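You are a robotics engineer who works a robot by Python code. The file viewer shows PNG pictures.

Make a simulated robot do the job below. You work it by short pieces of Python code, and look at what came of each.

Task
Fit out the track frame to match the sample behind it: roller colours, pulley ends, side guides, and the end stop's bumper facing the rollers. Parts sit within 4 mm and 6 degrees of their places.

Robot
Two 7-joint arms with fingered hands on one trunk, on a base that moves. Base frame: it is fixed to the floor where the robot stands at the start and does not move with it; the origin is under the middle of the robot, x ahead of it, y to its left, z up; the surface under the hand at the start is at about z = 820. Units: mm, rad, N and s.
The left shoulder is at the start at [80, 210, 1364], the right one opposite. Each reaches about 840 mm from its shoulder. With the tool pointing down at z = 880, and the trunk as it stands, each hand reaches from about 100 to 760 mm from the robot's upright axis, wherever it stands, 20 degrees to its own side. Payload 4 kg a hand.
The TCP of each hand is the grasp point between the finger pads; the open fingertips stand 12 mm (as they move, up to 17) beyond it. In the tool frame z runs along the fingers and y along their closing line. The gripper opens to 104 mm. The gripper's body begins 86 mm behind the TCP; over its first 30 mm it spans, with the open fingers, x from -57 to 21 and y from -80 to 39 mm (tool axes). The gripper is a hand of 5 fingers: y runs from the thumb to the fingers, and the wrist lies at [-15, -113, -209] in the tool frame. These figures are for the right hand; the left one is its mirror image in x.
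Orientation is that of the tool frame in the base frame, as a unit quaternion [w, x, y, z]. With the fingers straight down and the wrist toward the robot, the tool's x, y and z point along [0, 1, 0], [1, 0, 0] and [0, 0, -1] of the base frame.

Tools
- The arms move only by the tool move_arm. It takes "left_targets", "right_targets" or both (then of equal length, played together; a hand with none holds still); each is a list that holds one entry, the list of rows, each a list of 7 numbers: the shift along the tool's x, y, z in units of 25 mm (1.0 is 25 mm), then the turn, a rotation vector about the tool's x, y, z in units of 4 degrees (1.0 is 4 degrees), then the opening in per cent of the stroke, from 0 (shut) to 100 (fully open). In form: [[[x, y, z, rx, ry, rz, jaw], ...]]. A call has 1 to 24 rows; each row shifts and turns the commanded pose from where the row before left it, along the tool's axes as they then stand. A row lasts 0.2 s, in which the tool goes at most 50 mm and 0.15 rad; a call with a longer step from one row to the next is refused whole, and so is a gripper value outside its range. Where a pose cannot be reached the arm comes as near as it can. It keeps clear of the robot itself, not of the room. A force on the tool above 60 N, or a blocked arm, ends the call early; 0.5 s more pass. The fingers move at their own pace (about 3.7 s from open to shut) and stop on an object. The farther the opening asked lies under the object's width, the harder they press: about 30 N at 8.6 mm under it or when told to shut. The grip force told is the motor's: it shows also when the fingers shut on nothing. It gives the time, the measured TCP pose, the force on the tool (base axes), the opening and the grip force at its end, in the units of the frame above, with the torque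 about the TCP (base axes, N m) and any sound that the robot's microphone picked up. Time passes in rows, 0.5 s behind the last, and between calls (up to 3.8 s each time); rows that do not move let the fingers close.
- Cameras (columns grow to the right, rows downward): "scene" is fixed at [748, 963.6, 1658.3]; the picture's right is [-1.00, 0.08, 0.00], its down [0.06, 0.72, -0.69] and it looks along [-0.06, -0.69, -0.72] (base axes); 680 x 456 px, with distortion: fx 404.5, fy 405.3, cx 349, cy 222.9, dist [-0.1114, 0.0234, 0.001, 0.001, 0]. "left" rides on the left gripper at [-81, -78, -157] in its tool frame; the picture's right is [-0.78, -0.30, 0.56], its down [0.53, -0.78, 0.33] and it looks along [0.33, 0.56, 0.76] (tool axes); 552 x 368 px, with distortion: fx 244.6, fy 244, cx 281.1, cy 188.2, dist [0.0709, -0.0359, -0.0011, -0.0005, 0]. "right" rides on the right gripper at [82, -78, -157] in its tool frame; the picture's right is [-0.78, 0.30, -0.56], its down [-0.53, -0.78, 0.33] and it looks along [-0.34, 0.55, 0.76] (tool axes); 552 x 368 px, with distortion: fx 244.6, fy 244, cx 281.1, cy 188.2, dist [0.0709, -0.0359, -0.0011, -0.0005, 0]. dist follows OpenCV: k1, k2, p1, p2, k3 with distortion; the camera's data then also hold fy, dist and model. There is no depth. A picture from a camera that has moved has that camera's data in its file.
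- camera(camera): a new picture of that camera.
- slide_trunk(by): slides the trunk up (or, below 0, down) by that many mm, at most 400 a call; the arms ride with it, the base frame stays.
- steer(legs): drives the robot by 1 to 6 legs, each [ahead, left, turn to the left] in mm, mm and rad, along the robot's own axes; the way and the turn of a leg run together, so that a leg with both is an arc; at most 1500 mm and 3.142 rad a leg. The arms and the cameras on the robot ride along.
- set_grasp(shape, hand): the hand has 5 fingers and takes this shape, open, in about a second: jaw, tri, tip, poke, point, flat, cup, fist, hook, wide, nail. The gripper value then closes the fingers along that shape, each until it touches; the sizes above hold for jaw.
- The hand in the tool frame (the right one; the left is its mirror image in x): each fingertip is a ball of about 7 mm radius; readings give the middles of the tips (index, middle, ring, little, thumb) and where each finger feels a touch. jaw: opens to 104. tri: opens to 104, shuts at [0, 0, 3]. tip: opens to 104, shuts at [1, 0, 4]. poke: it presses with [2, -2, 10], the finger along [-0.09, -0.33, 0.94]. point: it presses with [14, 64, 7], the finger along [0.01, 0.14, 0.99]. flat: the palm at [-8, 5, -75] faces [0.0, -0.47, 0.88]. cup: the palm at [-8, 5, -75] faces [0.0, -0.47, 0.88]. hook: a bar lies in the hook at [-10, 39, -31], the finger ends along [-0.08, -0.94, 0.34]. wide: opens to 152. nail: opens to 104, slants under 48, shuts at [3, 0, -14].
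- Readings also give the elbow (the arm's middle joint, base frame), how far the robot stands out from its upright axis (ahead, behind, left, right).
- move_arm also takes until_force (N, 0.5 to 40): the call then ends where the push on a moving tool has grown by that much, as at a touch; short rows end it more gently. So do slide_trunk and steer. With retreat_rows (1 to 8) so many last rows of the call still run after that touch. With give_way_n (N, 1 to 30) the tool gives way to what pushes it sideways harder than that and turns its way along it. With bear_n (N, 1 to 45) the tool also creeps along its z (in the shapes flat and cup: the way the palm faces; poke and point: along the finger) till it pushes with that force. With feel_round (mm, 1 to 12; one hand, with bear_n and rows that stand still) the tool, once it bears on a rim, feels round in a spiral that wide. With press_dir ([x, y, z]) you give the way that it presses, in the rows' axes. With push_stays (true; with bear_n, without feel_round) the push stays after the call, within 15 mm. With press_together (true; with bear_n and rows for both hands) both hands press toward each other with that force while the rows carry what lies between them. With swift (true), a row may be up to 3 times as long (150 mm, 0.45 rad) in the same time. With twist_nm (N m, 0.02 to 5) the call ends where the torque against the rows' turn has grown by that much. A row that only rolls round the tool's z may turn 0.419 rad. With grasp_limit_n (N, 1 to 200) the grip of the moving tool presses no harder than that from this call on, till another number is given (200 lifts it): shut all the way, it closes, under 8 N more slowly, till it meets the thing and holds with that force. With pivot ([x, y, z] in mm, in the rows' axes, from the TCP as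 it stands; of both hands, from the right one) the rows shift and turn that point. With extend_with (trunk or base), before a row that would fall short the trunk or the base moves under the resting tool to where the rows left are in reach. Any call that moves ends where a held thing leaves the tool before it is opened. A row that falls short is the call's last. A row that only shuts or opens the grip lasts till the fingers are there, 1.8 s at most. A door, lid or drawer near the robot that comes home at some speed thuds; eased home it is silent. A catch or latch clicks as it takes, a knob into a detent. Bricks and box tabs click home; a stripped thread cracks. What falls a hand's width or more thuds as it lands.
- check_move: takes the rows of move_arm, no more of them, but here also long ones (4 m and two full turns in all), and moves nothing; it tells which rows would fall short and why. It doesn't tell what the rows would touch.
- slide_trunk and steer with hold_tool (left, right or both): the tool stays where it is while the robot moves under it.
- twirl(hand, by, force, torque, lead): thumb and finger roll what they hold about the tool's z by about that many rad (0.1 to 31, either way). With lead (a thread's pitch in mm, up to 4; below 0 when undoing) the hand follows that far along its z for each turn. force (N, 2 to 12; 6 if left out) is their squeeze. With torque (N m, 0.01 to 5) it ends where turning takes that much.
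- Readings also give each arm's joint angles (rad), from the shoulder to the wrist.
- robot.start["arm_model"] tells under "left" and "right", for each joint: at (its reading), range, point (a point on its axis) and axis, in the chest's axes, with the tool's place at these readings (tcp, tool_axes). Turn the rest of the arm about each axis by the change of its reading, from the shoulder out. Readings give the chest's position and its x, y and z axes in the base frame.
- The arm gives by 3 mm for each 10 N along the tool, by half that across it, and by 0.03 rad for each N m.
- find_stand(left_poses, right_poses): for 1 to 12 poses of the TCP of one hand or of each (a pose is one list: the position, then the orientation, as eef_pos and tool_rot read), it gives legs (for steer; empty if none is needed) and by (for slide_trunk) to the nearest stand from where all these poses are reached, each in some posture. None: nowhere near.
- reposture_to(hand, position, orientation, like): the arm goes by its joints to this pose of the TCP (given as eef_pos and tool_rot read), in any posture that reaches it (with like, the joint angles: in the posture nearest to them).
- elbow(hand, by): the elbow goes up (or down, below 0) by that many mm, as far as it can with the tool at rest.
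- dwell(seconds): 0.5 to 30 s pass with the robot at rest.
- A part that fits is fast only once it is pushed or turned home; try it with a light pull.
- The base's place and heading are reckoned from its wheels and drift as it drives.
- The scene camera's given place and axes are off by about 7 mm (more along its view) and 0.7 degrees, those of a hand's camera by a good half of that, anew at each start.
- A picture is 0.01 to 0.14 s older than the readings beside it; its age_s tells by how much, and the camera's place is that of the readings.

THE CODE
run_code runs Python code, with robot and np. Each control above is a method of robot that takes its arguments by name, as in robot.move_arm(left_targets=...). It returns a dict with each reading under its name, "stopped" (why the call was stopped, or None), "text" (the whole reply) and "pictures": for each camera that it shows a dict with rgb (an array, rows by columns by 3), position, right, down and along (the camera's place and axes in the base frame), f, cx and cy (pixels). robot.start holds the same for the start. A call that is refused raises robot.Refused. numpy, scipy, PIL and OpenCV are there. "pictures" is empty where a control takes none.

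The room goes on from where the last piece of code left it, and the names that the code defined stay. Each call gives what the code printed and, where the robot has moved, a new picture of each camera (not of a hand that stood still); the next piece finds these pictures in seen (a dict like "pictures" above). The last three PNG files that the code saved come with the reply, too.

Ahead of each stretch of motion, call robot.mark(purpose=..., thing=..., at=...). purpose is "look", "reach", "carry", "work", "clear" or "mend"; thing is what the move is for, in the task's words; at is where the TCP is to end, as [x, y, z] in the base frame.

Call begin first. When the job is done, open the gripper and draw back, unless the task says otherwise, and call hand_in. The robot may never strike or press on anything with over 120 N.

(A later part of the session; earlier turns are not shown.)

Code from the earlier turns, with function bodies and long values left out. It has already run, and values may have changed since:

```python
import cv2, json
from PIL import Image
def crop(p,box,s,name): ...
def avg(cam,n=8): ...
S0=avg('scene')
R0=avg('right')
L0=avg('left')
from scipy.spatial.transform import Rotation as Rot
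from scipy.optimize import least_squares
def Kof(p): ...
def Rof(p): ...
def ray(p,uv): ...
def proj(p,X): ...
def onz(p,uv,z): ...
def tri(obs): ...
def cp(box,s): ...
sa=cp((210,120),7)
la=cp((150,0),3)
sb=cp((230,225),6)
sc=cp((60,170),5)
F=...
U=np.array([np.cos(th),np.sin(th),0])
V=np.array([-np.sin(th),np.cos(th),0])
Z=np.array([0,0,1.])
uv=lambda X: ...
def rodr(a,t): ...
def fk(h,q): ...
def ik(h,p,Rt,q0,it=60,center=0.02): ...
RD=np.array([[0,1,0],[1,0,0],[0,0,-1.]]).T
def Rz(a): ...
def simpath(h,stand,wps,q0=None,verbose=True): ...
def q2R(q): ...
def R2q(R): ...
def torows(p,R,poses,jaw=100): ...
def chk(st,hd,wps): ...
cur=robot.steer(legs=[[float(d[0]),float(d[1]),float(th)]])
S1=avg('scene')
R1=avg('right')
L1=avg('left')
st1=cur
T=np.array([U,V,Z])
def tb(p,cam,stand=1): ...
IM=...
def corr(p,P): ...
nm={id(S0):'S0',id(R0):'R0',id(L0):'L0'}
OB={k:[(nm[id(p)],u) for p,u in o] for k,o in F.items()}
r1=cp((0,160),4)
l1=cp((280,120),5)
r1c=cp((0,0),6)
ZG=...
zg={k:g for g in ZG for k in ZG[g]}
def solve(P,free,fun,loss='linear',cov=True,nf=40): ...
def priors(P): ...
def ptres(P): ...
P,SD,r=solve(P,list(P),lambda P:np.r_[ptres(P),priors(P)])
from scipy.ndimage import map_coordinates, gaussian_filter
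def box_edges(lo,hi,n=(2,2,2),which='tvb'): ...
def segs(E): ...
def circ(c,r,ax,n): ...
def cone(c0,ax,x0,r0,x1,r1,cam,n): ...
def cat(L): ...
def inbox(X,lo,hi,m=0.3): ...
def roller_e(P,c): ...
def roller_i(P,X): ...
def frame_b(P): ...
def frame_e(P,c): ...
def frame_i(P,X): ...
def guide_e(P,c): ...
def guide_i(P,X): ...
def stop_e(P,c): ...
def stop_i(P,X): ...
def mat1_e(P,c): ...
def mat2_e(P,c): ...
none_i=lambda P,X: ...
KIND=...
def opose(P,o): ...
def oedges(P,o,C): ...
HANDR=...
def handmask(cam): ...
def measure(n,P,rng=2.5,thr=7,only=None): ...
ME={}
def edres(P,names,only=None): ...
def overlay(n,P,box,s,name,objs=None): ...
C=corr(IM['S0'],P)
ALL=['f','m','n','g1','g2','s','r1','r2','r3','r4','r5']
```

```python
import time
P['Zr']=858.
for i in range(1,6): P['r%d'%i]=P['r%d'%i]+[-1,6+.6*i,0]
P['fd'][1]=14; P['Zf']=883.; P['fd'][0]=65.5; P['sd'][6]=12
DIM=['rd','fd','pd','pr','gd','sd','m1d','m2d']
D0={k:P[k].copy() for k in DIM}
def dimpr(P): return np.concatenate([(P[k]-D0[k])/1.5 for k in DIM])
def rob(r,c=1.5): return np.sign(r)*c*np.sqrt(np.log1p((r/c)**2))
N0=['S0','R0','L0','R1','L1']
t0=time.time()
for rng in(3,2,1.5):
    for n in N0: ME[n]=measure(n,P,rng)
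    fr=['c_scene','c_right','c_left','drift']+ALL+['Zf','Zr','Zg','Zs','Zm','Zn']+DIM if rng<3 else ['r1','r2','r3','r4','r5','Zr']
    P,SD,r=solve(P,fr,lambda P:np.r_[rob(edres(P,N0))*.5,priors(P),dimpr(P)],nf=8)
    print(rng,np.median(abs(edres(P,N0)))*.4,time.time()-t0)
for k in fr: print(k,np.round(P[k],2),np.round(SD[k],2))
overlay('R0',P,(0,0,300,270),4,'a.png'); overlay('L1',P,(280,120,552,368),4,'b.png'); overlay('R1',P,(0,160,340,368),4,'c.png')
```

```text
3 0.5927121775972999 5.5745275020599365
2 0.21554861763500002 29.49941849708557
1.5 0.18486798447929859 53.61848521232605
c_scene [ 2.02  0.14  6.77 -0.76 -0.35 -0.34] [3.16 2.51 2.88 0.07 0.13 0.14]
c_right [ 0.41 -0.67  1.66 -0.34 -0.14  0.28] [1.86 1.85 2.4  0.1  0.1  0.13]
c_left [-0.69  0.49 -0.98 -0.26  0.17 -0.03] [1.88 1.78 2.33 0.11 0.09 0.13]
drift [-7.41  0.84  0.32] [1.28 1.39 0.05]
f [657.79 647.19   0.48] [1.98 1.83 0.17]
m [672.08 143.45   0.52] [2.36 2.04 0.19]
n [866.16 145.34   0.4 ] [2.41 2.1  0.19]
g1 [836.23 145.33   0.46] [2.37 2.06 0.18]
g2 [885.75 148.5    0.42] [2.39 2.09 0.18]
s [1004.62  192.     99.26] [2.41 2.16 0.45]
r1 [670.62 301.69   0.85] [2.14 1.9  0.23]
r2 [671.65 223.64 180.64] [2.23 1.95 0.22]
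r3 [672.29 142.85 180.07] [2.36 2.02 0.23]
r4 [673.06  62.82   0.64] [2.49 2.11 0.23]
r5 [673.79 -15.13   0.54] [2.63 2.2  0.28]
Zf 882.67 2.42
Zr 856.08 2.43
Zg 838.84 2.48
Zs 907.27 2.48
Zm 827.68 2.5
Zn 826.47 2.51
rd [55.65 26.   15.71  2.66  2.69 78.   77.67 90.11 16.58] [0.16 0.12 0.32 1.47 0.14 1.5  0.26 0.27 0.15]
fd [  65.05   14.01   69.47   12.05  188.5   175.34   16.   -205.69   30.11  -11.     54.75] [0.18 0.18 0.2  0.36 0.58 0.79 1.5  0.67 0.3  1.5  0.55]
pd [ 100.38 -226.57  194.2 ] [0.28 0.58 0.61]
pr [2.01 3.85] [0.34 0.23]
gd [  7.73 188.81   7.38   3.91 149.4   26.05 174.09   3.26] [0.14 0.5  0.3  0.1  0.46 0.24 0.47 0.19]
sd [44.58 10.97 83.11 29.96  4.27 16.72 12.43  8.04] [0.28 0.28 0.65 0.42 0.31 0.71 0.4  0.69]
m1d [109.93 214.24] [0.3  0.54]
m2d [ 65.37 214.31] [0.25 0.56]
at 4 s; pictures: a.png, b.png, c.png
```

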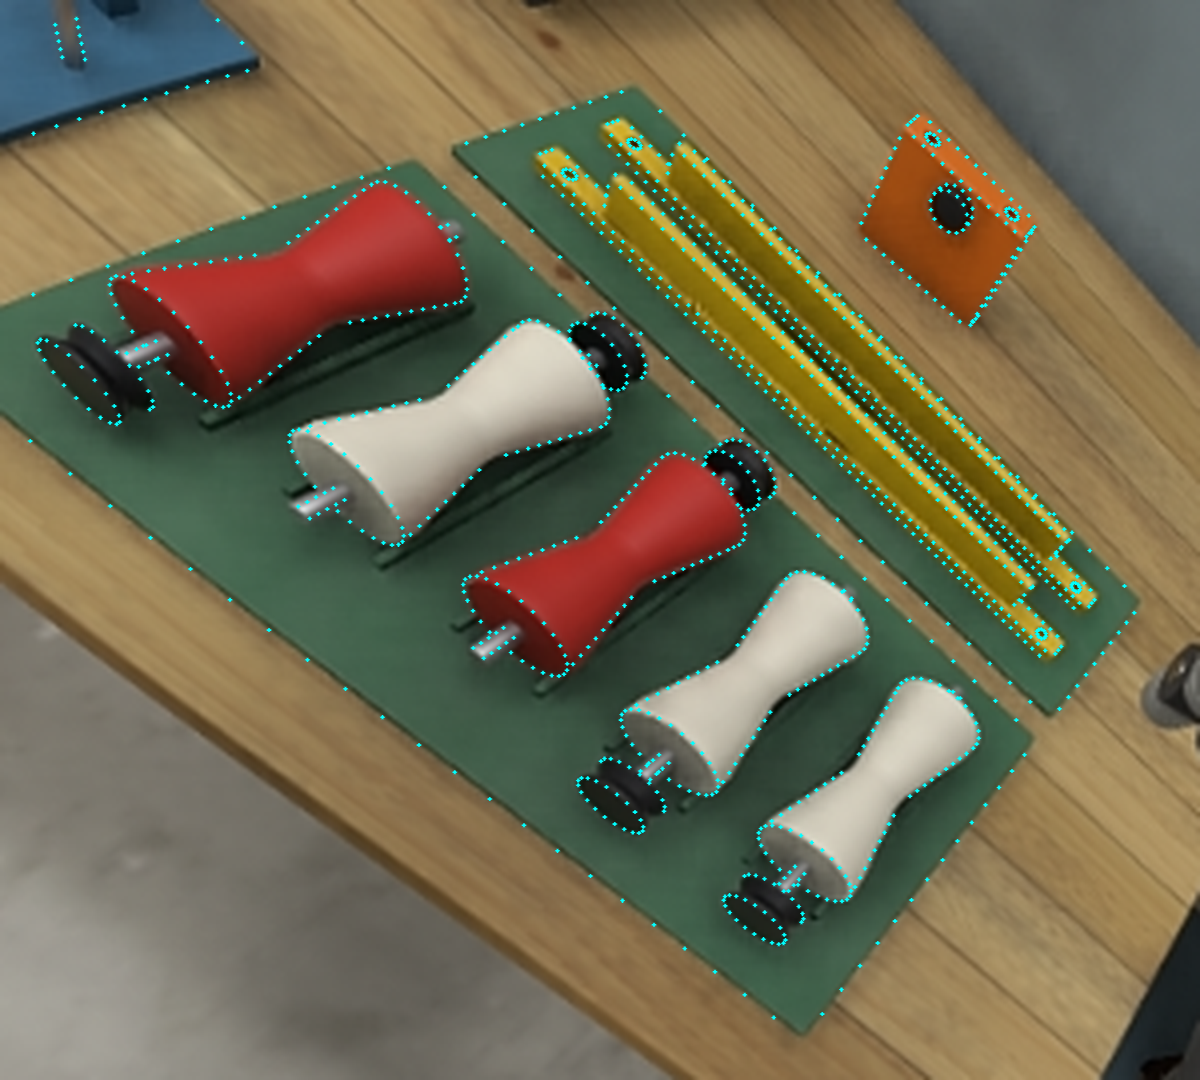

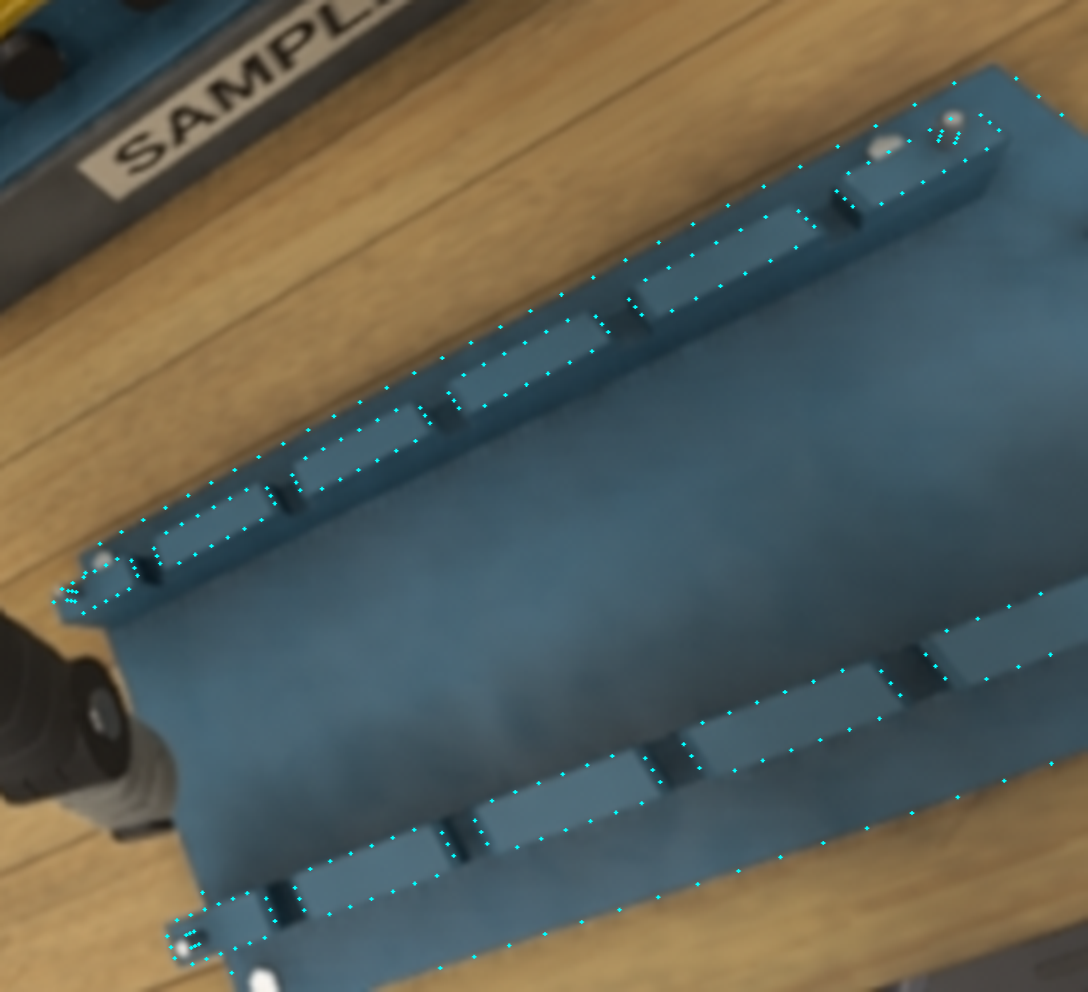

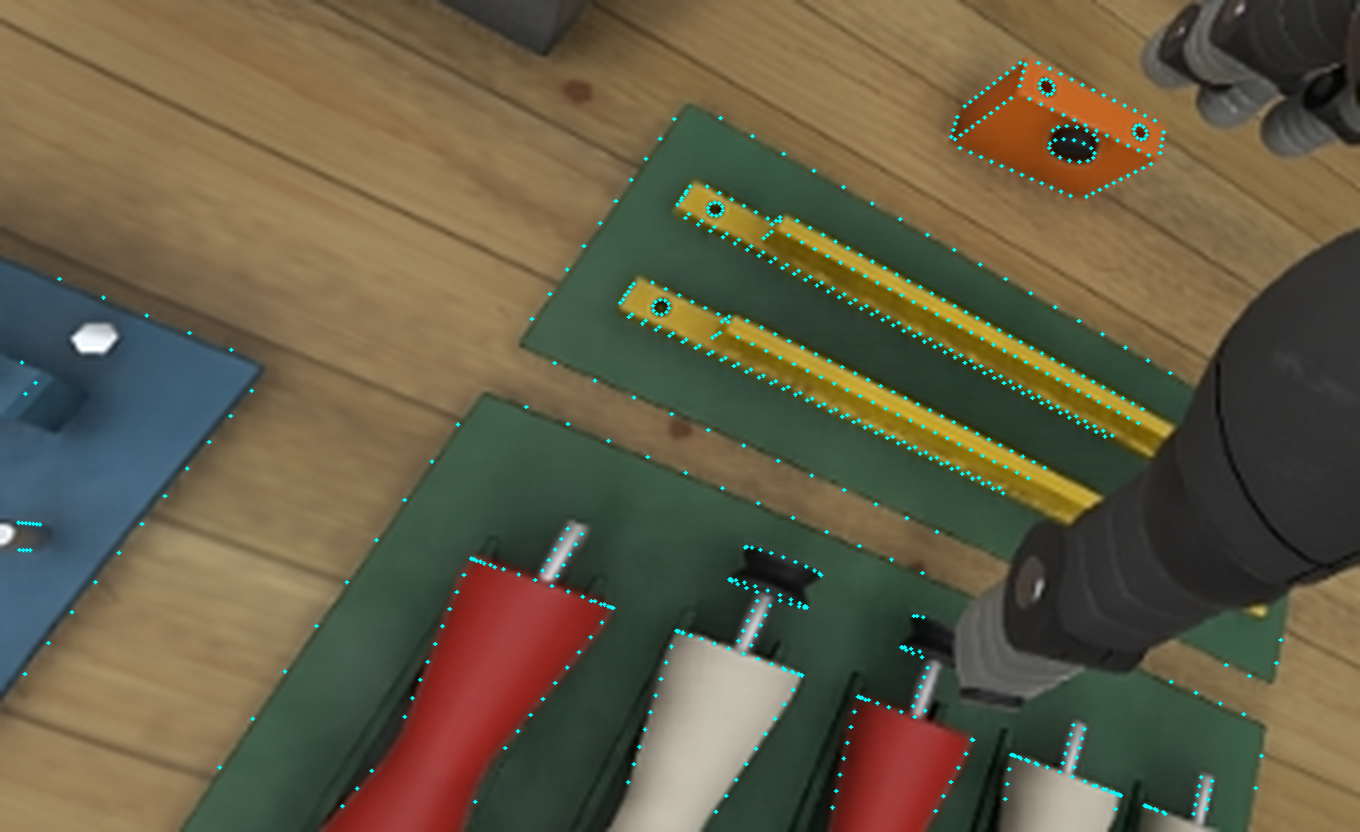

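```python
from scipy.spatial.transform import Slerp
def pose(h='right',r=None):
    r=r or cur; return T@np.array(r[h+'_eef_pos']),T@q2R(r[h+'_tool_rot'])
def RY(y): return Rz(y)@RD
def ypr(R):
    D=R@RD.T; y=np.degrees(np.arctan2(D[1,0]-D[0,1],D[0,0]+D[1,1])); return np.r_[y,np.degrees(Rot.from_matrix(D@Rz(-y)).as_rotvec())[:2]]
def Rypr(a): return Rot.from_rotvec(np.radians([a[1],a[2],0])).as_matrix()@RY(a[0])
def path(p0,R0,pts,R1,n=None,vmax=44,wmax=7.8,rs=(0,1),ramp=.22,smooth=3):
    Q=np.array([p0]+list(pts),float)
    for _ in range(smooth if len(Q)>2 else 0):
        N=[Q[0]]
        for i in range(1,len(Q)-1):
            for j in(-1,1):
                d=Q[i+j]-Q[i]; N.append(Q[i]+d*min(.27,40/np.linalg.norm(d)))
        Q=np.array(N+[Q[-1]])
    s=np.r_[0,np.cumsum(np.linalg.norm(np.diff(Q,axis=0),axis=1))]+1e-9*np.arange(len(Q)); g=np.linspace(0,1,401)
    X=np.stack([np.interp(g*s[-1],s,Q[:,i]) for i in range(3)],1)
    a0,a1=ypr(R0),ypr(R1); A=a0+(a1-a0)*np.clip((g-rs[0])/(rs[1]-rs[0]),0,1)[:,None]
    c=np.r_[0,np.cumsum(np.maximum(np.linalg.norm(np.diff(X,axis=0),axis=1)/vmax,np.linalg.norm(np.diff(A,axis=0),axis=1)/wmax)+1e-12)]
    def prof(n):
        k=np.arange(n)+.5; return np.minimum(1,np.minimum(k+.25,n-k+.25)/max(min(ramp*n,2.5),1))
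    if n is None:
        n=1
        while prof(n).sum()<c[-1]: n+=1
    e=np.cumsum(prof(n)); e=e/e[-1]*c[-1]
    return [(np.array([np.interp(t,c,X[:,i]) for i in range(3)]),Rypr([np.interp(t,c,A[:,i]) for i in range(3)])) for t in e]
def show(h='right'):
    p,R=pose(h); print(h,'t',cur['t'],'pos',p,'ypr',ypr(R),'F',T@np.array(cur[h+'_force']),'M',T@np.array(cur[h+'_moment']),'w',cur[h+'_grip_width'],'gf',cur[h+'_gripper_force'],'stop',cur['stopped'],'q',cur[h+'_joint angles'],'chest z',cur['chest position'][2])
    for l in cur['text'].split('\n'):
        if l.split(':')[0] not in robot.start: print('   ',l)
pr_=path(*pose(),[(672,224,1010),(671.7,223.6,925)],RY(-89.4),n=15,rs=(0,.95))
pl_=path(*pose('left'),[(600,1000,990)],RY(-45),n=15)
rr=torows(*pose(),pr_,52); rl=torows(*pose('left'),pl_,100)
print(np.array(rr))
print(robot.check_move(left_targets=[rl],right_targets=[rr])['text'])
```

```text
[[-0.06 -0.16  0.19 -0.   -0.    0.53 52.  ]
 [-0.15 -0.36  0.44 -0.   -0.    1.24 52.  ]
 [-0.26 -0.5   0.63 -0.01 -0.    1.77 52.  ]
 [-0.32 -0.46  0.63 -0.01  0.    1.77 52.  ]
 [-0.38 -0.42  0.63 -0.    0.    1.77 52.  ]
 [-0.42 -0.36  0.64 -0.    0.    1.77 52.  ]
 [-0.45 -0.3   0.64 -0.    0.    1.77 52.  ]
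 [-0.47 -0.24  0.65 -0.    0.    1.77 52.  ]
 [-0.47 -0.17  0.68 -0.    0.    1.77 52.  ]
 [-0.44 -0.1   0.71 -0.    0.    1.77 52.  ]
 [-0.31 -0.03  0.78 -0.    0.    1.77 52.  ]
 [-0.17  0.01  0.82 -0.    0.    1.77 52.  ]
 [-0.06  0.01  0.84 -0.    0.    1.77 52.  ]
 [-0.    0.    0.63 -0.    0.    1.15 52.  ]
 [-0.    0.    0.48  0.    0.    0.   52.  ]]
every row is in reach
left fingertips at the last pose, as now bent (base frame): [[820.0, 802.0, 989.0], [835.0, 811.0, 988.0], [850.0, 819.0, 992.0], [861.0, 830.0, 1011.0], [761.0, 904.0, 990.0]]
right fingertips at the last pose, as now bent (base frame): [[697.0, 19.0, 922.0], [680.0, 22.0, 921.0], [663.0, 25.0, 925.0], [649.0, 30.0, 944.0], [714.0, 135.0, 923.0]]
at 4 s; pictures: scene
```

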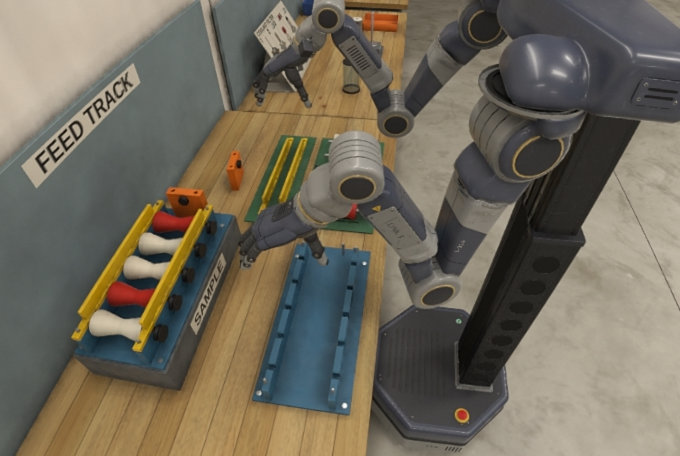

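```python
def mark(pu,thing,p): robot.mark(purpose=pu,thing=thing,at=[float(a) for a in T.T@np.array(p,float)])
mark('reach','white roller',(671.7,223.6,925))
cur=robot.set_grasp(shape='tri',hand='right'); print(cur['right_fingertips'])
cur=robot.move_arm(left_targets=[rl],right_targets=[rr]); show(); show('left'); print(cur['right_fingertips'])
def snap(n,cam='right',objs=None,N=8):
    IM[n]=tb(avg(cam,N),cam,0 if cam=='scene' else 1); IM[n]['objs']=list(objs or ALL); IM[n]['mask']=None; IM[n]['pose']=pose(); IM[n]['tips']=cur['right_fingertips']
snap('R2'); snap('L2','left'); snap('S2','scene')
overlay('R2',P,(0,0,552,368),2,'a.png'); overlay('L2',P,(0,0,552,368),2,'b.png')
```

```text
[[7.9, 58.0, 2.6], [-8.4, 59.2, 4.1], [-27.1, -8.9, -50.3], [-35.6, -9.7, -55.7], [0.6, -59.3, 2.4]]
right t 8.5 pos [671.66 220.36 925.5 ] ypr [-89.59  -0.23  -0.02] F [-0.39 -0.59  0.8 ] M [-0.03  0.    0.  ] w 53.7 gf 0.1 stop None q [-0.136, 0.122, -0.257, 1.621, -0.611, -1.936, 1.789] chest z 1363.8
    left joints allow a turn about the tool's z of: [1.571, -5.061]
    right joints allow a turn about the tool's z of: [0.175, -3.316]
left t 8.5 pos [ 598.11 1000.21  992.8 ] ypr [-44.65   0.35   0.32] F [-0.03  0.61 -0.5 ] M [-0.01 -0.    0.01] w 103.6 gf 0.1 stop None q [1.213, 0.73, 0.014, 1.033, 0.623, -1.981, -1.817] chest z 1363.8
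    left joints allow a turn about the tool's z of: [1.571, -5.061]
    right joints allow a turn about the tool's z of: [0.175, -3.316]
[[9.1, 33.8, 4.7], [-8.2, 33.7, 4.5], [-24.8, -7.7, -55.4], [-36.9, -7.8, -62.5], [-0.1, -34.6, 3.2]]
at 9 s; pictures: scene, right, left, a.png, b.png
```

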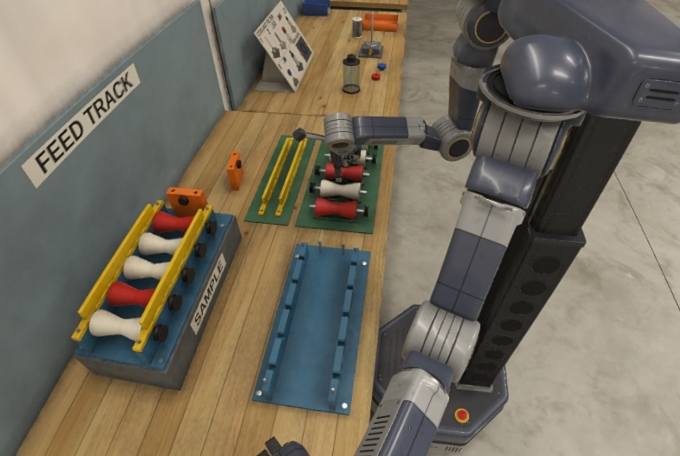

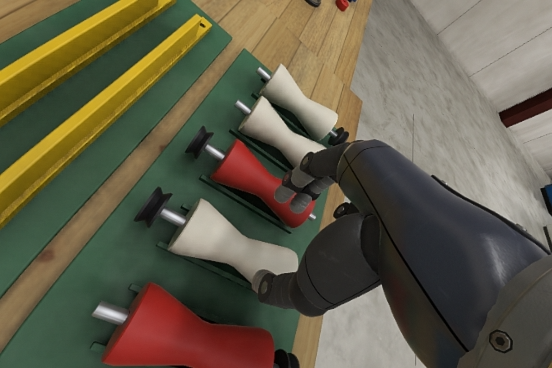

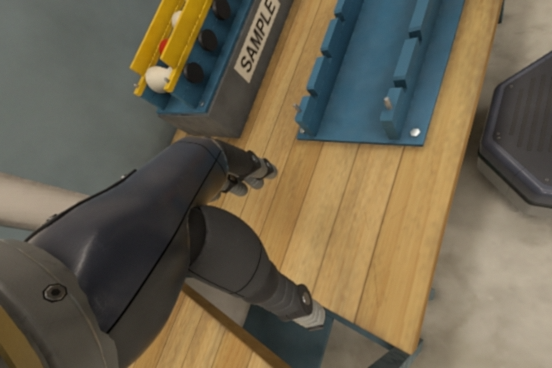

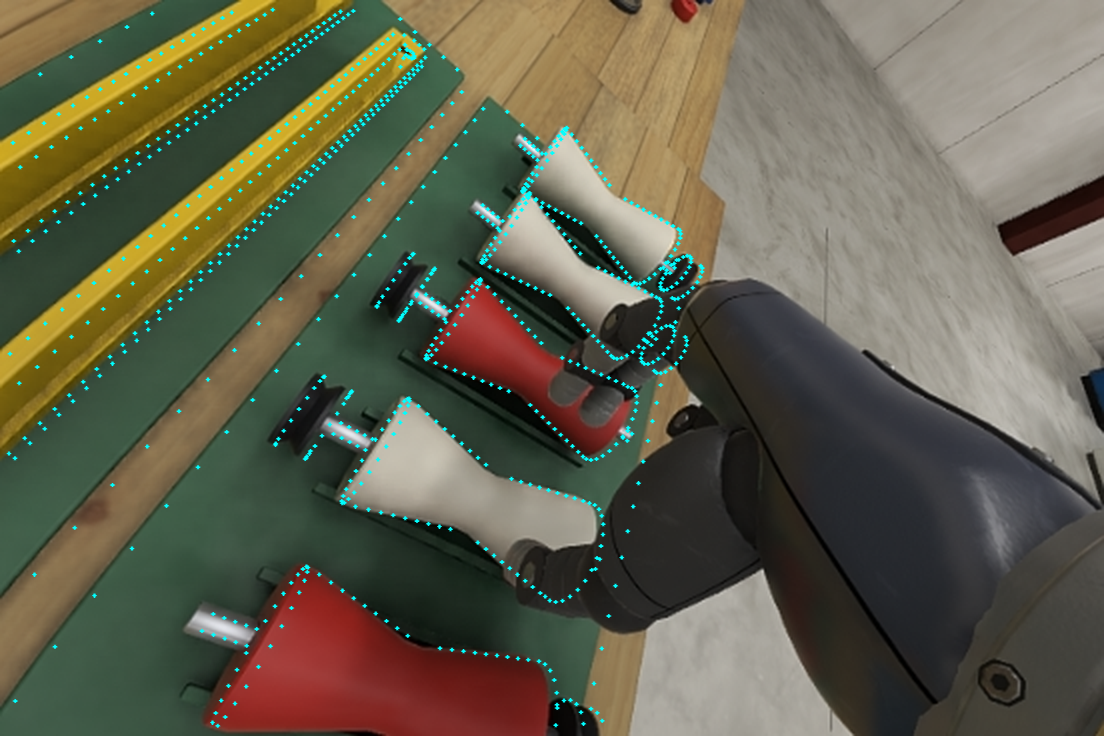

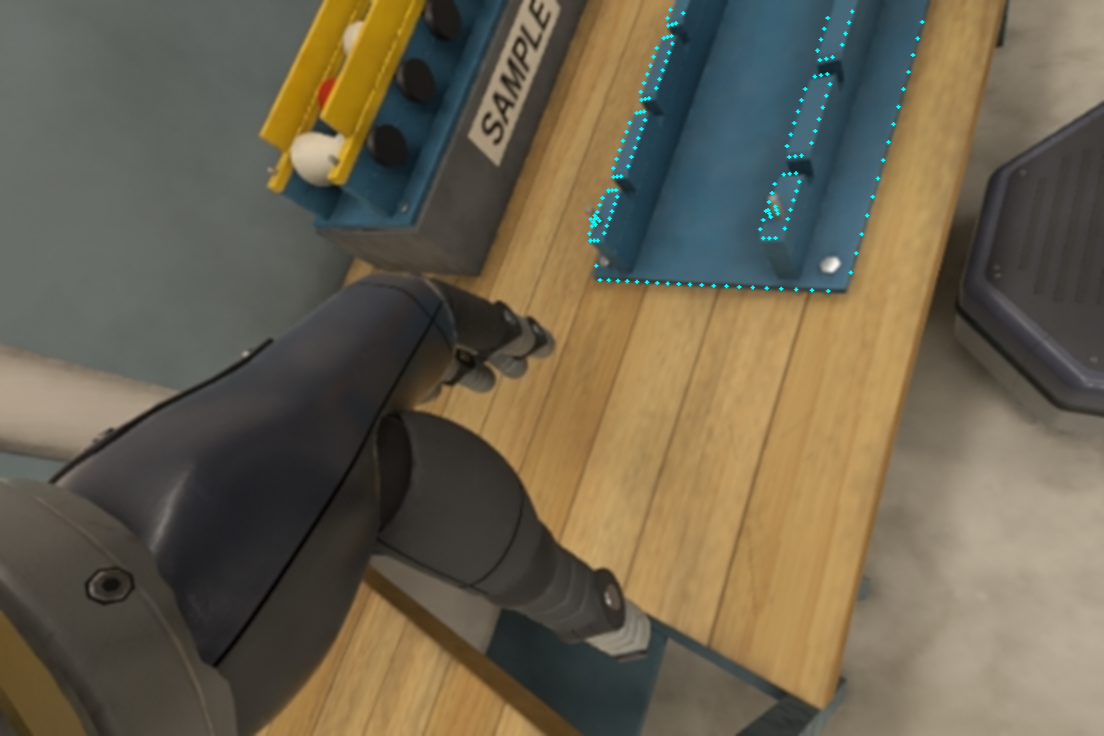

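```python
def corr(p,P):
    R=Rof(p); c=P['c_'+p['cam']]
    pos=p['position']+R@c[:3]; R=R@Rot.from_rotvec(np.radians(c[3:])).as_matrix()
    e=P.get('e_'+p.get('name',''))
    if e is not None: pos=pos+e[:3]; R=Rot.from_rotvec(np.radians(e[3:])).as_matrix()@R
    if p['stand']==0:
        D=Rz(P['drift'][2]); c0=np.array([290,435,0.]); pos=D@(pos-c0)+c0+[P['drift'][0],P['drift'][1],0]; R=D@R
    q=dict(p); q['position']=pos; q['right'],q['down'],q['along']=R.T; return q
def rmask(n):
    im=IM[n]; p,R=im['pose']; t=proj(corr(im,P),np.array(im['tips'])@R.T+p)
    m=np.zeros((368,552),np.uint8)
    cv2.fillPoly(m,[np.array([(298,155),(350,136),(385,136),(440,178),(552,225),(552,368),(410,368),(378,288),(335,310),(310,320),(285,300),(296,250),(315,225),(335,200),(300,190)],np.int32)],1)
    I=lambda a:tuple(int(round(b)) for b in a)
    for i in range(4): cv2.line(m,I(t[i]),(305+12*i,168+6*i),1,30)
    cv2.line(m,I(t[4]),(305,290),1,38); cv2.line(m,I((t[4]+[305,290])/2+[8,0]),(330,250),1,50)
    return cv2.dilate(m,np.ones((7,7)))>0
for n in IM: IM[n]['name']=n
def snap(n,cam='right',objs=None,N=8):
    IM[n]=tb(avg(cam,N),cam,0 if cam=='scene' else 1); IM[n].update(objs=list(objs or ALL),name=n,pose=pose(),tips=cur['right_fingertips'],mask=None)
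    if cam=='right': IM[n]['mask']=rmask(n)
    if cam=='left': IM[n]['mask']=handmask('left')
IM['R2']['mask']=rmask('R2'); IM['L2']['mask']=handmask('left')
p,R=pose(); print(R.T@(IM['R2']['position']-p), (R.T@Rof(IM['R2'])).round(4).tolist())
p,R=pose('right',st1); print(R.T@(IM['R1']['position']-p), (R.T@Rof(IM['R1'])).round(4).tolist())
from scipy.sparse import lil_matrix
def fit(P,names,free,rngs=(2,1.5),extra=None,only=None,wt=.5,its=4):
    # Gauss-Newton with reweighting; each picture only differentiated by what it depends on
    for rng in rngs:
        for n in names: ME[n]=measure(n,P,rng,only=only)
        for it in range(its):
            sz=[np.size(P[k]) for k in free]; off=np.r_[0,np.cumsum(sz)]
            def bump(k,i,d=1e-3):
                Q=dict(P)
                if np.ndim(P[k]): Q[k]=np.array(P[k],float); Q[k][i]+=d
                else: Q[k]=P[k]+d
                return Q
            Js=[];rs=[]
            DEP={'rd':'r','fd':'f','pd':'f','pr':'f','gd':'g','sd':'s','m1d':'m','m2d':'n'}
            for n in names:
                for o in ME[n]:
                    if not len(ME[n][o]['idx']): continue
                    r0=edres(P,[n],[o]); J=np.zeros((len(r0),off[-1]))
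                    for j,k in enumerate(free):
                        if k in(o,'c_'+IM[n]['cam'],'e_'+n) or (k=='Z'+o[0] and len(P[o])==3) or DEP.get(k)==o[0] or (k=='drift' and IM[n]['stand']==0):
                            for i in range(sz[j]): J[:,off[j]+i]=(edres(bump(k,i),[n],[o])-r0)/1e-3
                    w=wt/np.sqrt(1+(r0/1.5)**2); Js.append(J*w[:,None]); rs.append(r0*w)
            pf=lambda P:np.concatenate([priors(P),dimpr(P)]+[P[k]/[.3,.3,.3,.07,.07,.07] for k in free if k[:2]=='e_']+([np.atleast_1d(extra(P))] if extra else []))
            r0=pf(P); Js.append(np.stack([(pf(bump(k,i))-r0)/1e-3 for j,k in enumerate(free) for i in range(sz[j])],1)); rs.append(r0)
            J=np.vstack(Js); r=np.concatenate(rs); Cv=np.linalg.inv(J.T@J+1e-4*np.eye(off[-1])); d=-Cv@J.T@r
            P=dict(P); SD={}
            for j,k in enumerate(free):
                P[k]=P[k]+(d[off[j]:off[j+1]] if np.ndim(P[k]) else d[off[j]]); SD[k]=np.sqrt(np.diag(Cv))[off[j]:off[j+1]]
    print({n:(round(float(np.median(abs(edres(P,[n])))*.4),2),len(edres(P,[n]))) for n in names})
    return P,SD
N0=['S0','R0','L0','R1','L1','R2','L2']
for n in N0[1:]: P['e_'+n]=np.zeros(6)
P['rd'][4]=4
t0=time.time()
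P,SD=fit(P,N0,['c_scene','c_right','c_left','drift']+ALL+['Zf','Zr','Zg','Zs','Zm','Zn'],rngs=(4,3),its=3)
fr=['c_scene','c_right','c_left','drift']+ALL+['Zf','Zr','Zg','Zs','Zm','Zn']+DIM+['e_'+n for n in N0[1:]]
P,SD=fit(P,N0,fr,its=3)
for k in fr: print(k,np.round(P[k],2),np.round(SD[k],2))
print(time.time()-t0)
overlay('R2',P,(0,0,360,368),3,'a.png')
```

```text
[  81.32  -77.5  -156.48] [[-0.7771, -0.5352, -0.3312], [0.2971, -0.7758, 0.5566], [-0.5549, 0.3341, 0.7619]]
[  80.69  -77.47 -155.48] [[-0.7746, -0.5361, -0.3355], [0.2953, -0.7757, 0.5577], [-0.5593, 0.3329, 0.7592]]
{'S0': (0.19, 1756), 'R0': (0.19, 1385), 'L0': (0.31, 879), 'R1': (0.22, 756), 'L1': (0.25, 298), 'R2': (0.36, 784), 'L2': (0.22, 156)}
{'S0': (0.18, 1746), 'R0': (0.17, 1380), 'L0': (0.26, 867), 'R1': (0.16, 768), 'L1': (0.1, 290), 'R2': (0.14, 789), 'L2': (0.12, 151)}
c_scene [ 1.21  1.51  5.33 -0.76 -0.42 -0.4 ] [2.06 2.02 2.05 0.07 0.09 0.09]
c_right [ 1.09 -1.7   3.12 -0.36 -0.1   0.18] [1.22 0.84 1.66 0.07 0.06 0.08]
c_left [-0.53 -0.58  0.22 -0.35  0.18 -0.11] [1.36 0.99 1.73 0.08 0.09 0.08]
drift [-8.05 -1.15  0.34] [0.89 0.99 0.07]
f [658.79 646.45   0.57] [0.56 0.58 0.08]
m [673.8  141.57   0.61] [0.62 0.6  0.11]
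n [869.   143.77   0.57] [0.68 0.68 0.11]
g1 [838.57 143.61   0.55] [0.63 0.61 0.1 ]
g2 [888.17 147.06   0.53] [0.66 0.65 0.1 ]
s [1007.52  190.81   99.39] [0.76 0.71 0.42]
r1 [672.25 300.37   0.89] [0.49 0.49 0.14]
r2 [673.49 221.93 181.  ] [0.53 0.51 0.15]
r3 [674.23 140.96 180.29] [0.6  0.55 0.16]
r4 [675.26  60.83   0.78] [0.69 0.6  0.16]
r5 [676.   -17.26   0.53] [0.79 0.66 0.2 ]
Zf 880.46 [2.14]
Zr 854.0 [2.14]
Zg 836.95 [2.16]
Zs 905.35 [2.2]
Zm 826.01 [2.17]
Zn 824.18 [2.18]
rd [55.78 26.32 15.61  2.67  3.16 78.01 77.66 90.46 16.63] [0.1  0.09 0.31 1.47 0.11 1.5  0.16 0.17 0.12]
fd [  65.25   14.07   69.78   11.11  189.26  174.88   16.   -205.92   30.23  -11.     55.06] [0.11 0.15 0.13 0.27 0.4  0.55 1.5  0.56 0.29 1.5  0.44]
pd [ 100.8  -226.79  194.43] [0.17 0.41 0.4 ]
pr [1.88 3.88] [0.28 0.22]
gd [  7.59 189.49   8.02   3.83 149.79  25.96 174.77   3.21] [0.1  0.35 0.2  0.05 0.35 0.21 0.32 0.17]
sd [44.78 11.   83.36 30.05  4.28 16.73 12.42  8.18] [0.26 0.27 0.62 0.41 0.3  0.7  0.39 0.67]
m1d [110.12 214.81] [0.18 0.35]
m2d [ 65.55 215.22] [0.17 0.4 ]
e_R0 [ 0.03  0.02  0.02  0.04  0.01 -0.02] [0.29 0.29 0.28 0.06 0.05 0.06]
e_L0 [-0.03 -0.02  0.09 -0.03 -0.    0.  ] [0.29 0.29 0.28 0.06 0.05 0.06]
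e_R1 [ 0.02  0.02 -0.05  0.02 -0.    0.02] [0.29 0.29 0.27 0.06 0.06 0.05]
e_L1 [-0.02  0.01 -0.09  0.02  0.04 -0.02] [0.29 0.29 0.28 0.06 0.06 0.06]
e_R2 [-0.04  0.02  0.03  0.01  0.06 -0.02] [0.3  0.3  0.26 0.06 0.06 0.05]
e_L2 [ 0.05 -0.04  0.01 -0.02 -0.02  0.03] [0.29 0.29 0.28 0.06 0.06 0.06]
12.332647323608398
at 9 s; pictures: a.png
```

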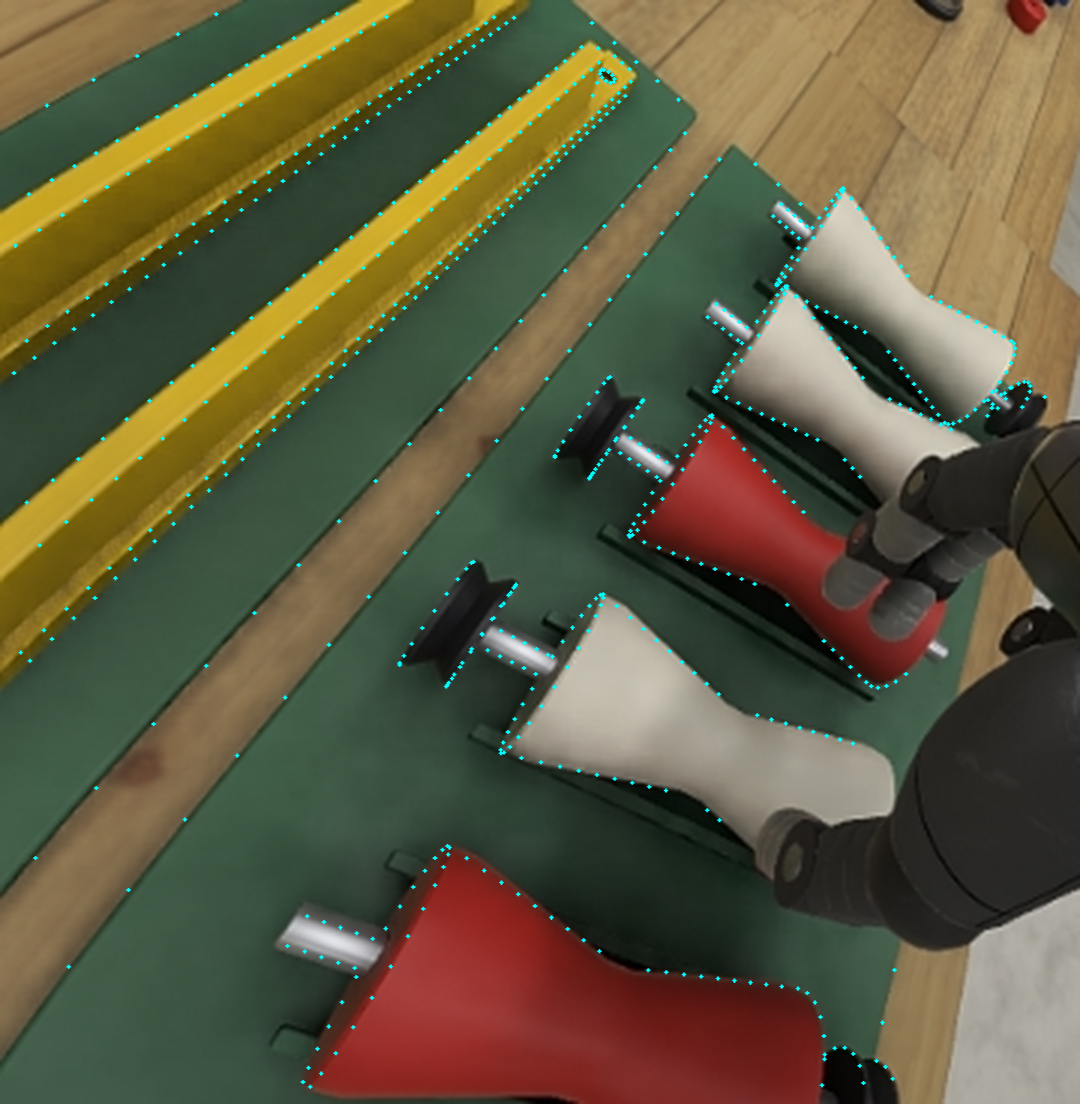

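```python
p,R=pose('right',robot.start); MT=R.T@(IM['R0']['position']-p); MR=R.T@Rof(IM['R0']); print(MT,MR.round(4).tolist())
def campose(im): R=Rof(im)@MR.T; return im['position']-R@MT,R
print(campose(IM['R2'])[0],ypr(campose(IM['R2'])[1]),pose()[0],ypr(pose()[1]))
print(campose(IM['R1'])[0],ypr(campose(IM['R1'])[1]),pose('right',st1)[0],ypr(pose('right',st1)[1]))
def roller_e(P,c):
    hl,re,rw,ww,ra_,al,p0,p1,pr,rim=P['rd']; O=(0,0,0)
    return cat([circ((hl,0,0),re,0,36),circ((-hl,0,0),re,0,36),cone(O,0,ww,rw,hl-rim,re,c,16),cone(O,0,-ww,rw,-hl+rim,re,c,16),cone(O,0,hl,ra_,al,ra_,c,3),cone(O,0,-hl,ra_,-p0,ra_,c,3),circ((-p1,0,0),pr,0,24),circ((-p0,0,0),pr,0,24)])
def roller_i(P,X):
    hl,re,rw,ww,ra_,al,p0,p1,pr,rim=P['rd']; x=X[...,0]; r=np.hypot(X[...,1],X[...,2])+0.1
    return ((abs(x)<hl-.05)&(r<rw+(re-rw)*np.clip((abs(x)-ww)/(hl-rim-ww),0,1)))|((x<al)&(x>-p0)&(r<ra_))|((x<-p0-.05)&(x>-p1+.05)&(r<pr))
KIND['r']=(roller_e,roller_i)
P['rd']=np.array([55,25,15,2,4,78,78,90,16.5,4.]); D0['rd']=P['rd'].copy()
ex=lambda P:np.r_[(P['rd'][4]-4)/.02]
P,SD=fit(P,N0,fr,its=3,extra=ex)
for k in fr[:-6]: print(k,np.round(P[k],2))
overlay('R2',P,(110,130,350,340),5,'a.png')
a=np.array(Image.open('a.png')); C=corr(IM['R2'],P); p,R=pose()
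for t in np.array(cur['right_fingertips'])@R.T+p:
    q=(proj(C,t)[0]-[110,130]+.5)*5; cv2.circle(a,(int(q[0]),int(q[1])),int(5*244.6*7/((t-C['position'])@C['along'])),(255,0,255),1)
Image.fromarray(a).save('a.png')
```

```text
[  80.41  -79.49 -157.6 ] [[-0.7782, -0.5318, -0.3341], [0.2939, -0.7785, 0.5546], [-0.555, 0.3334, 0.7621]]
[673.02 217.91 924.41] [-89.33  -0.26  -0.05] [671.66 220.36 925.5 ] [-89.59  -0.23  -0.02]
[ 799.9   271.65 1157.04] [ 0.35 -0.21  0.11] [ 797.21  271.79 1158.6 ] [0.14 0.05 0.25]
{'S0': (0.18, 1932), 'R0': (0.12, 1570), 'L0': (0.2, 1029), 'R1': (0.14, 781), 'L1': (0.1, 283), 'R2': (0.11, 918), 'L2': (0.12, 153)}
c_scene [ 1.08  0.81  4.27 -0.76 -0.4  -0.51]
c_right [ 0.95 -1.85  2.71 -0.35 -0.03  0.13]
c_left [-0.17 -0.38  0.31 -0.32  0.19 -0.16]
drift [-8.07 -0.48  0.28]
f [658.71 645.97   0.58]
m [673.66 141.26   0.61]
n [869.13 143.36   0.58]
g1 [838.74 143.21   0.57]
g2 [888.39 146.7    0.56]
s [1007.73  190.58   99.44]
r1 [672.05 300.04   0.84]
r2 [673.32 221.82 180.68]
r3 [674.15 140.51 180.75]
r4 [674.99  60.71   0.79]
r5 [675.79 -17.34   0.75]
Zf 880.1
Zr 854.4
Zg 836.9
Zs 905.52
Zm 826.21
Zn 824.14
rd [56.16 25.27 14.74  2.06  4.   78.   77.79 90.6  16.51 10.67]
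fd [  65.3    14.07   69.88   10.97  189.86  174.88   16.   -205.75   30.21  -11.     54.82]
pd [ 100.84 -226.6   194.88]
pr [1.86 3.87]
gd [  7.64 189.58   8.07   3.84 149.82  25.94 174.86   3.22]
sd [44.8  11.02 83.41 30.08  4.28 16.73 12.42  8.2 ]
m1d [110.26 214.8 ]
m2d [ 65.62 215.32]
at 9 s; pictures: a.png
```

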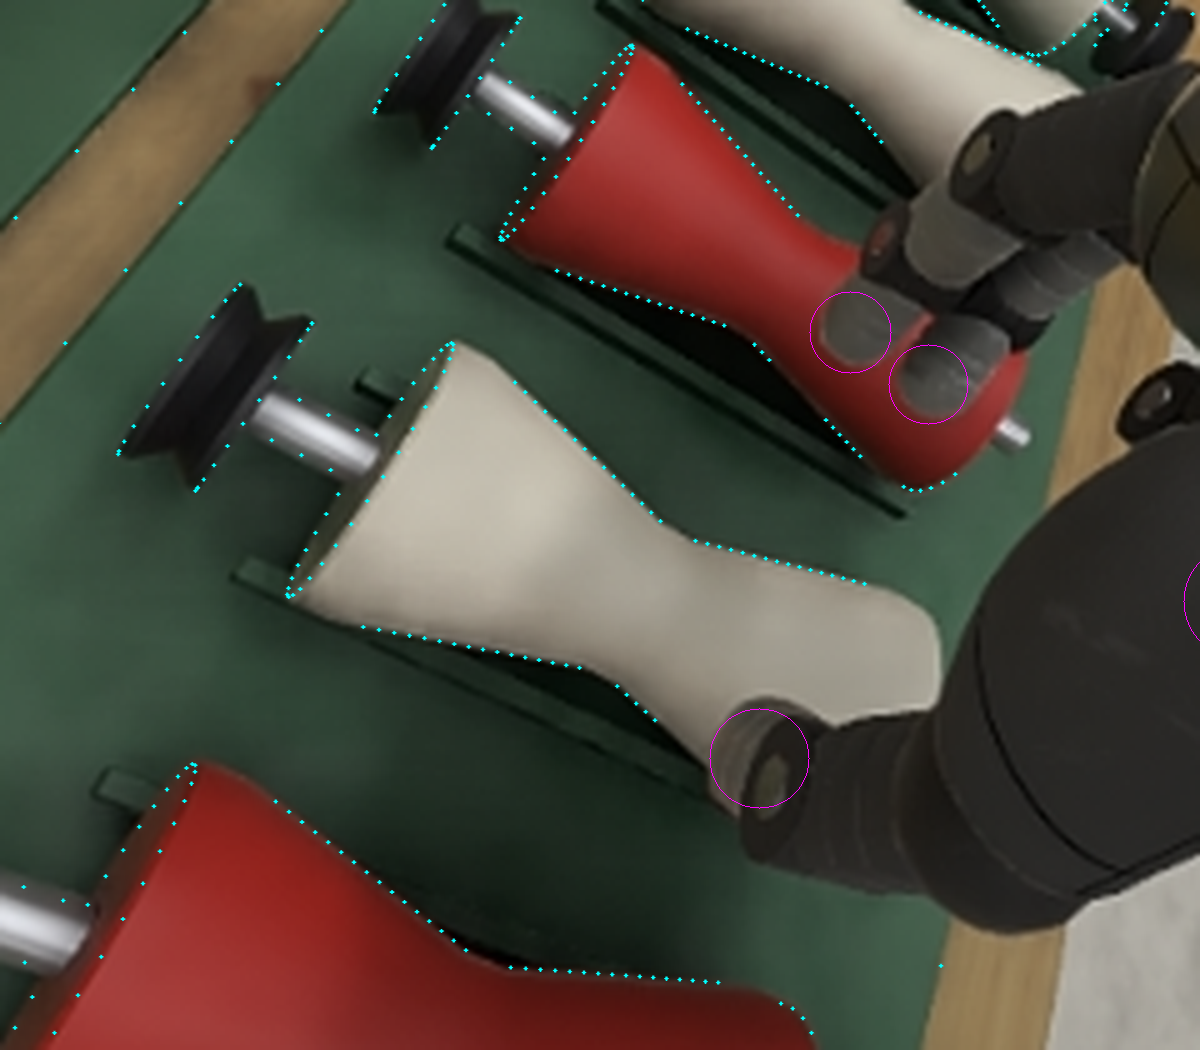

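```python
def applyrows(p,R,rows):
    for r in rows:
        p=p+R@np.array(r[:3])*25; R=R@Rot.from_rotvec(np.radians(np.array(r[3:6])*4)).as_matrix()
    return p,R
MS=[(pose('right',robot.start),IM['R0']),(pose('right',st1),IM['R1']),(pose(),IM['R2'])]
MT=np.mean([R.T@(im['position']-p) for (p,R),im in MS],0); MR=Rot.from_matrix([R.T@Rof(im) for (p,R),im in MS]).mean().as_matrix()
print(MT)
a=applyrows(*campose(IM['R1']),rr); b=campose(IM['R2']); print('cam',a[0],ypr(a[1]),b[0],ypr(b[1]))
a=applyrows(*pose('right',st1),rr); b=pose(); print('read',a[0],ypr(a[1]),b[0],ypr(b[1]))
for r,n in((robot.start,'0'),(st1,'1'),(cur,'2')):
    for h in('right','left'):
        x,R,_,_=fk(h,r[h+'_joint angles']); A=np.array(r['chest axes']).T
        p,Rr=pose(h,r); im=IM[h[0].upper()+n]
        print(h,'fk',T@(A@x+r['chest position']),ypr(T@A@R),'read',p,ypr(Rr),'mount',Rr.T@(im['position']-p), r['robot x, y, heading'])
print(T@cur['pictures']['right']['position'] if cur['pictures'] else None, IM['R2']['position'], T@robot.camera(camera='right')['pictures']['right']['position'])
```

```text
[  80.81  -78.15 -156.52]
cam [673.06 222.21 924.3 ] [-89.35  -0.18  -0.08] [672.6  219.63 925.29] [-89.49  -0.2   -0.13]
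read [671.7 223.6 925. ] [-89.4   0.    0. ] [671.66 220.36 925.5 ] [-89.59  -0.23  -0.02]
right fk [ 531.78  -52.76 1159.94] [11.96  0.1   0.01] read [ 534.79  -52.46 1158.4 ] [12.08  0.    0.  ] mount [  80.41  -79.49 -157.6 ] [-1.3, -0.6, -0.001]
left fk [ 329.12  345.76 1132.46] [11.96 -0.    0.02] read [ 332.04  345.89 1131.3 ] [12.08  0.    0.  ] mount [ -80.89  -79.81 -156.8 ] [-1.3, -0.6, -0.001]
right fk [ 794.89  270.16 1160.14] [0.07 0.05 0.02] read [ 797.21  271.79 1158.6 ] [0.14 0.05 0.25] mount [  80.69  -77.47 -155.48] [369.5, 360.0, -0.211]
left fk [ 677.45  702.58 1132.24] [ 0.29 -0.12  0.11] read [ 680.5   701.62 1130.9 ] [ 0.23 -0.18  0.14] mount [ -80.17  -78.39 -157.85] [369.5, 360.0, -0.211]
right fk [669.29 220.14 925.23] [-89.52  -0.2   -0.34] read [671.66 220.36 925.5 ] [-89.59  -0.23  -0.02] mount [  81.32  -77.5  -156.48] [369.5, 360.0, -0.211]
left fk [ 595.11 1000.78  993.6 ] [-44.72   0.38   0.01] read [ 598.11 1000.21  992.8 ] [-44.65   0.35   0.32] mount [ -81.44  -79.73 -157.08] [369.5, 360.0, -0.211]
None [ 752.36  299.06 1081.7 ] [ 752.36  299.06 1081.7 ]
at 9 s; pictures: none, as the robot has not moved
```

```python
def here():
    p,R=pose(); im=tb(robot.camera(camera='right')['pictures']['right'],'right'); p2,R2=campose(im)
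    return (p+p2)/2,Rot.from_matrix([R,R2]).mean().as_matrix()
LOG=[]
def go(pts,R1,jaw,tail=(),n=None,rs=(0,1),vmax=44,wmax=7.8,check=False,frm=None,**kw):
    global cur
    p,R=frm or here(); ps=path(p,R,pts,R1,n=n,rs=rs,vmax=vmax,wmax=wmax)
    rows=torows(p,R,ps,jaw(len(ps)) if callable(jaw) else jaw)+[[0,0,0,0,0,0,j] for j in tail]
    if check:
        t=robot.check_move(right_targets=[rows])['text']
        if not t.startswith('every row') or check=='only': print(len(rows),t); return False
    cur=robot.move_arm(right_targets=[rows],**kw); show()
    c=campose(tb(robot.camera(camera='right')['pictures']['right'],'right')); print('   target',np.array(pts[-1],float),ypr(R1),'cam says',c[0],ypr(c[1]),'rows',len(rows))
    LOG.append((np.array(pts[-1],float),R1,pose(),c,rows)); return True
mark('reach','white roller',(673,221.8,855))
go([(673,221.8,895),(673,221.8,855)],RY(-89.3),44,tail=(20,20,20),n=5,grasp_limit_n=20)
print(cur['right_fingertips'])
snap('R3'); overlay('R3',P,(60,60,360,368),4,'a.png')
```

```text
right t 11.3 pos [672.42 224.   853.9 ] ypr [-89.14   0.13  -0.1 ] F [ 0.71 -0.46  0.5 ] M [ 0.   -0.02  0.05] w 28.4 gf 19.9 stop None q [-0.145, 0.098, -0.253, 1.41, -0.574, -1.742, 1.922] chest z 1363.8
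    left_mean force: [-0.13, 0.22, 0.02]
    right_mean force: [-0.27, -0.32, -0.15]
    right_touch: [[10.0, 17.3, 2.9], [-9.4, 18.2, 2.9], -, -, [0.1, -15.0, 1.7]]
    right joints allow a turn about the tool's z of: [1.92, -4.014]
   target [673.  221.8 855. ] [-89.3   0.    0. ] cam says [672.2  223.76 853.44] [-89.14   0.16   0.07] rows 8
[[9.0, 21.1, 3.2], [-8.0, 21.9, 2.2], [-25.1, -6.5, -63.0], [-36.7, -5.9, -69.0], [0.0, -19.8, 1.9]]
at 11 s; pictures: scene, right, a.png
```

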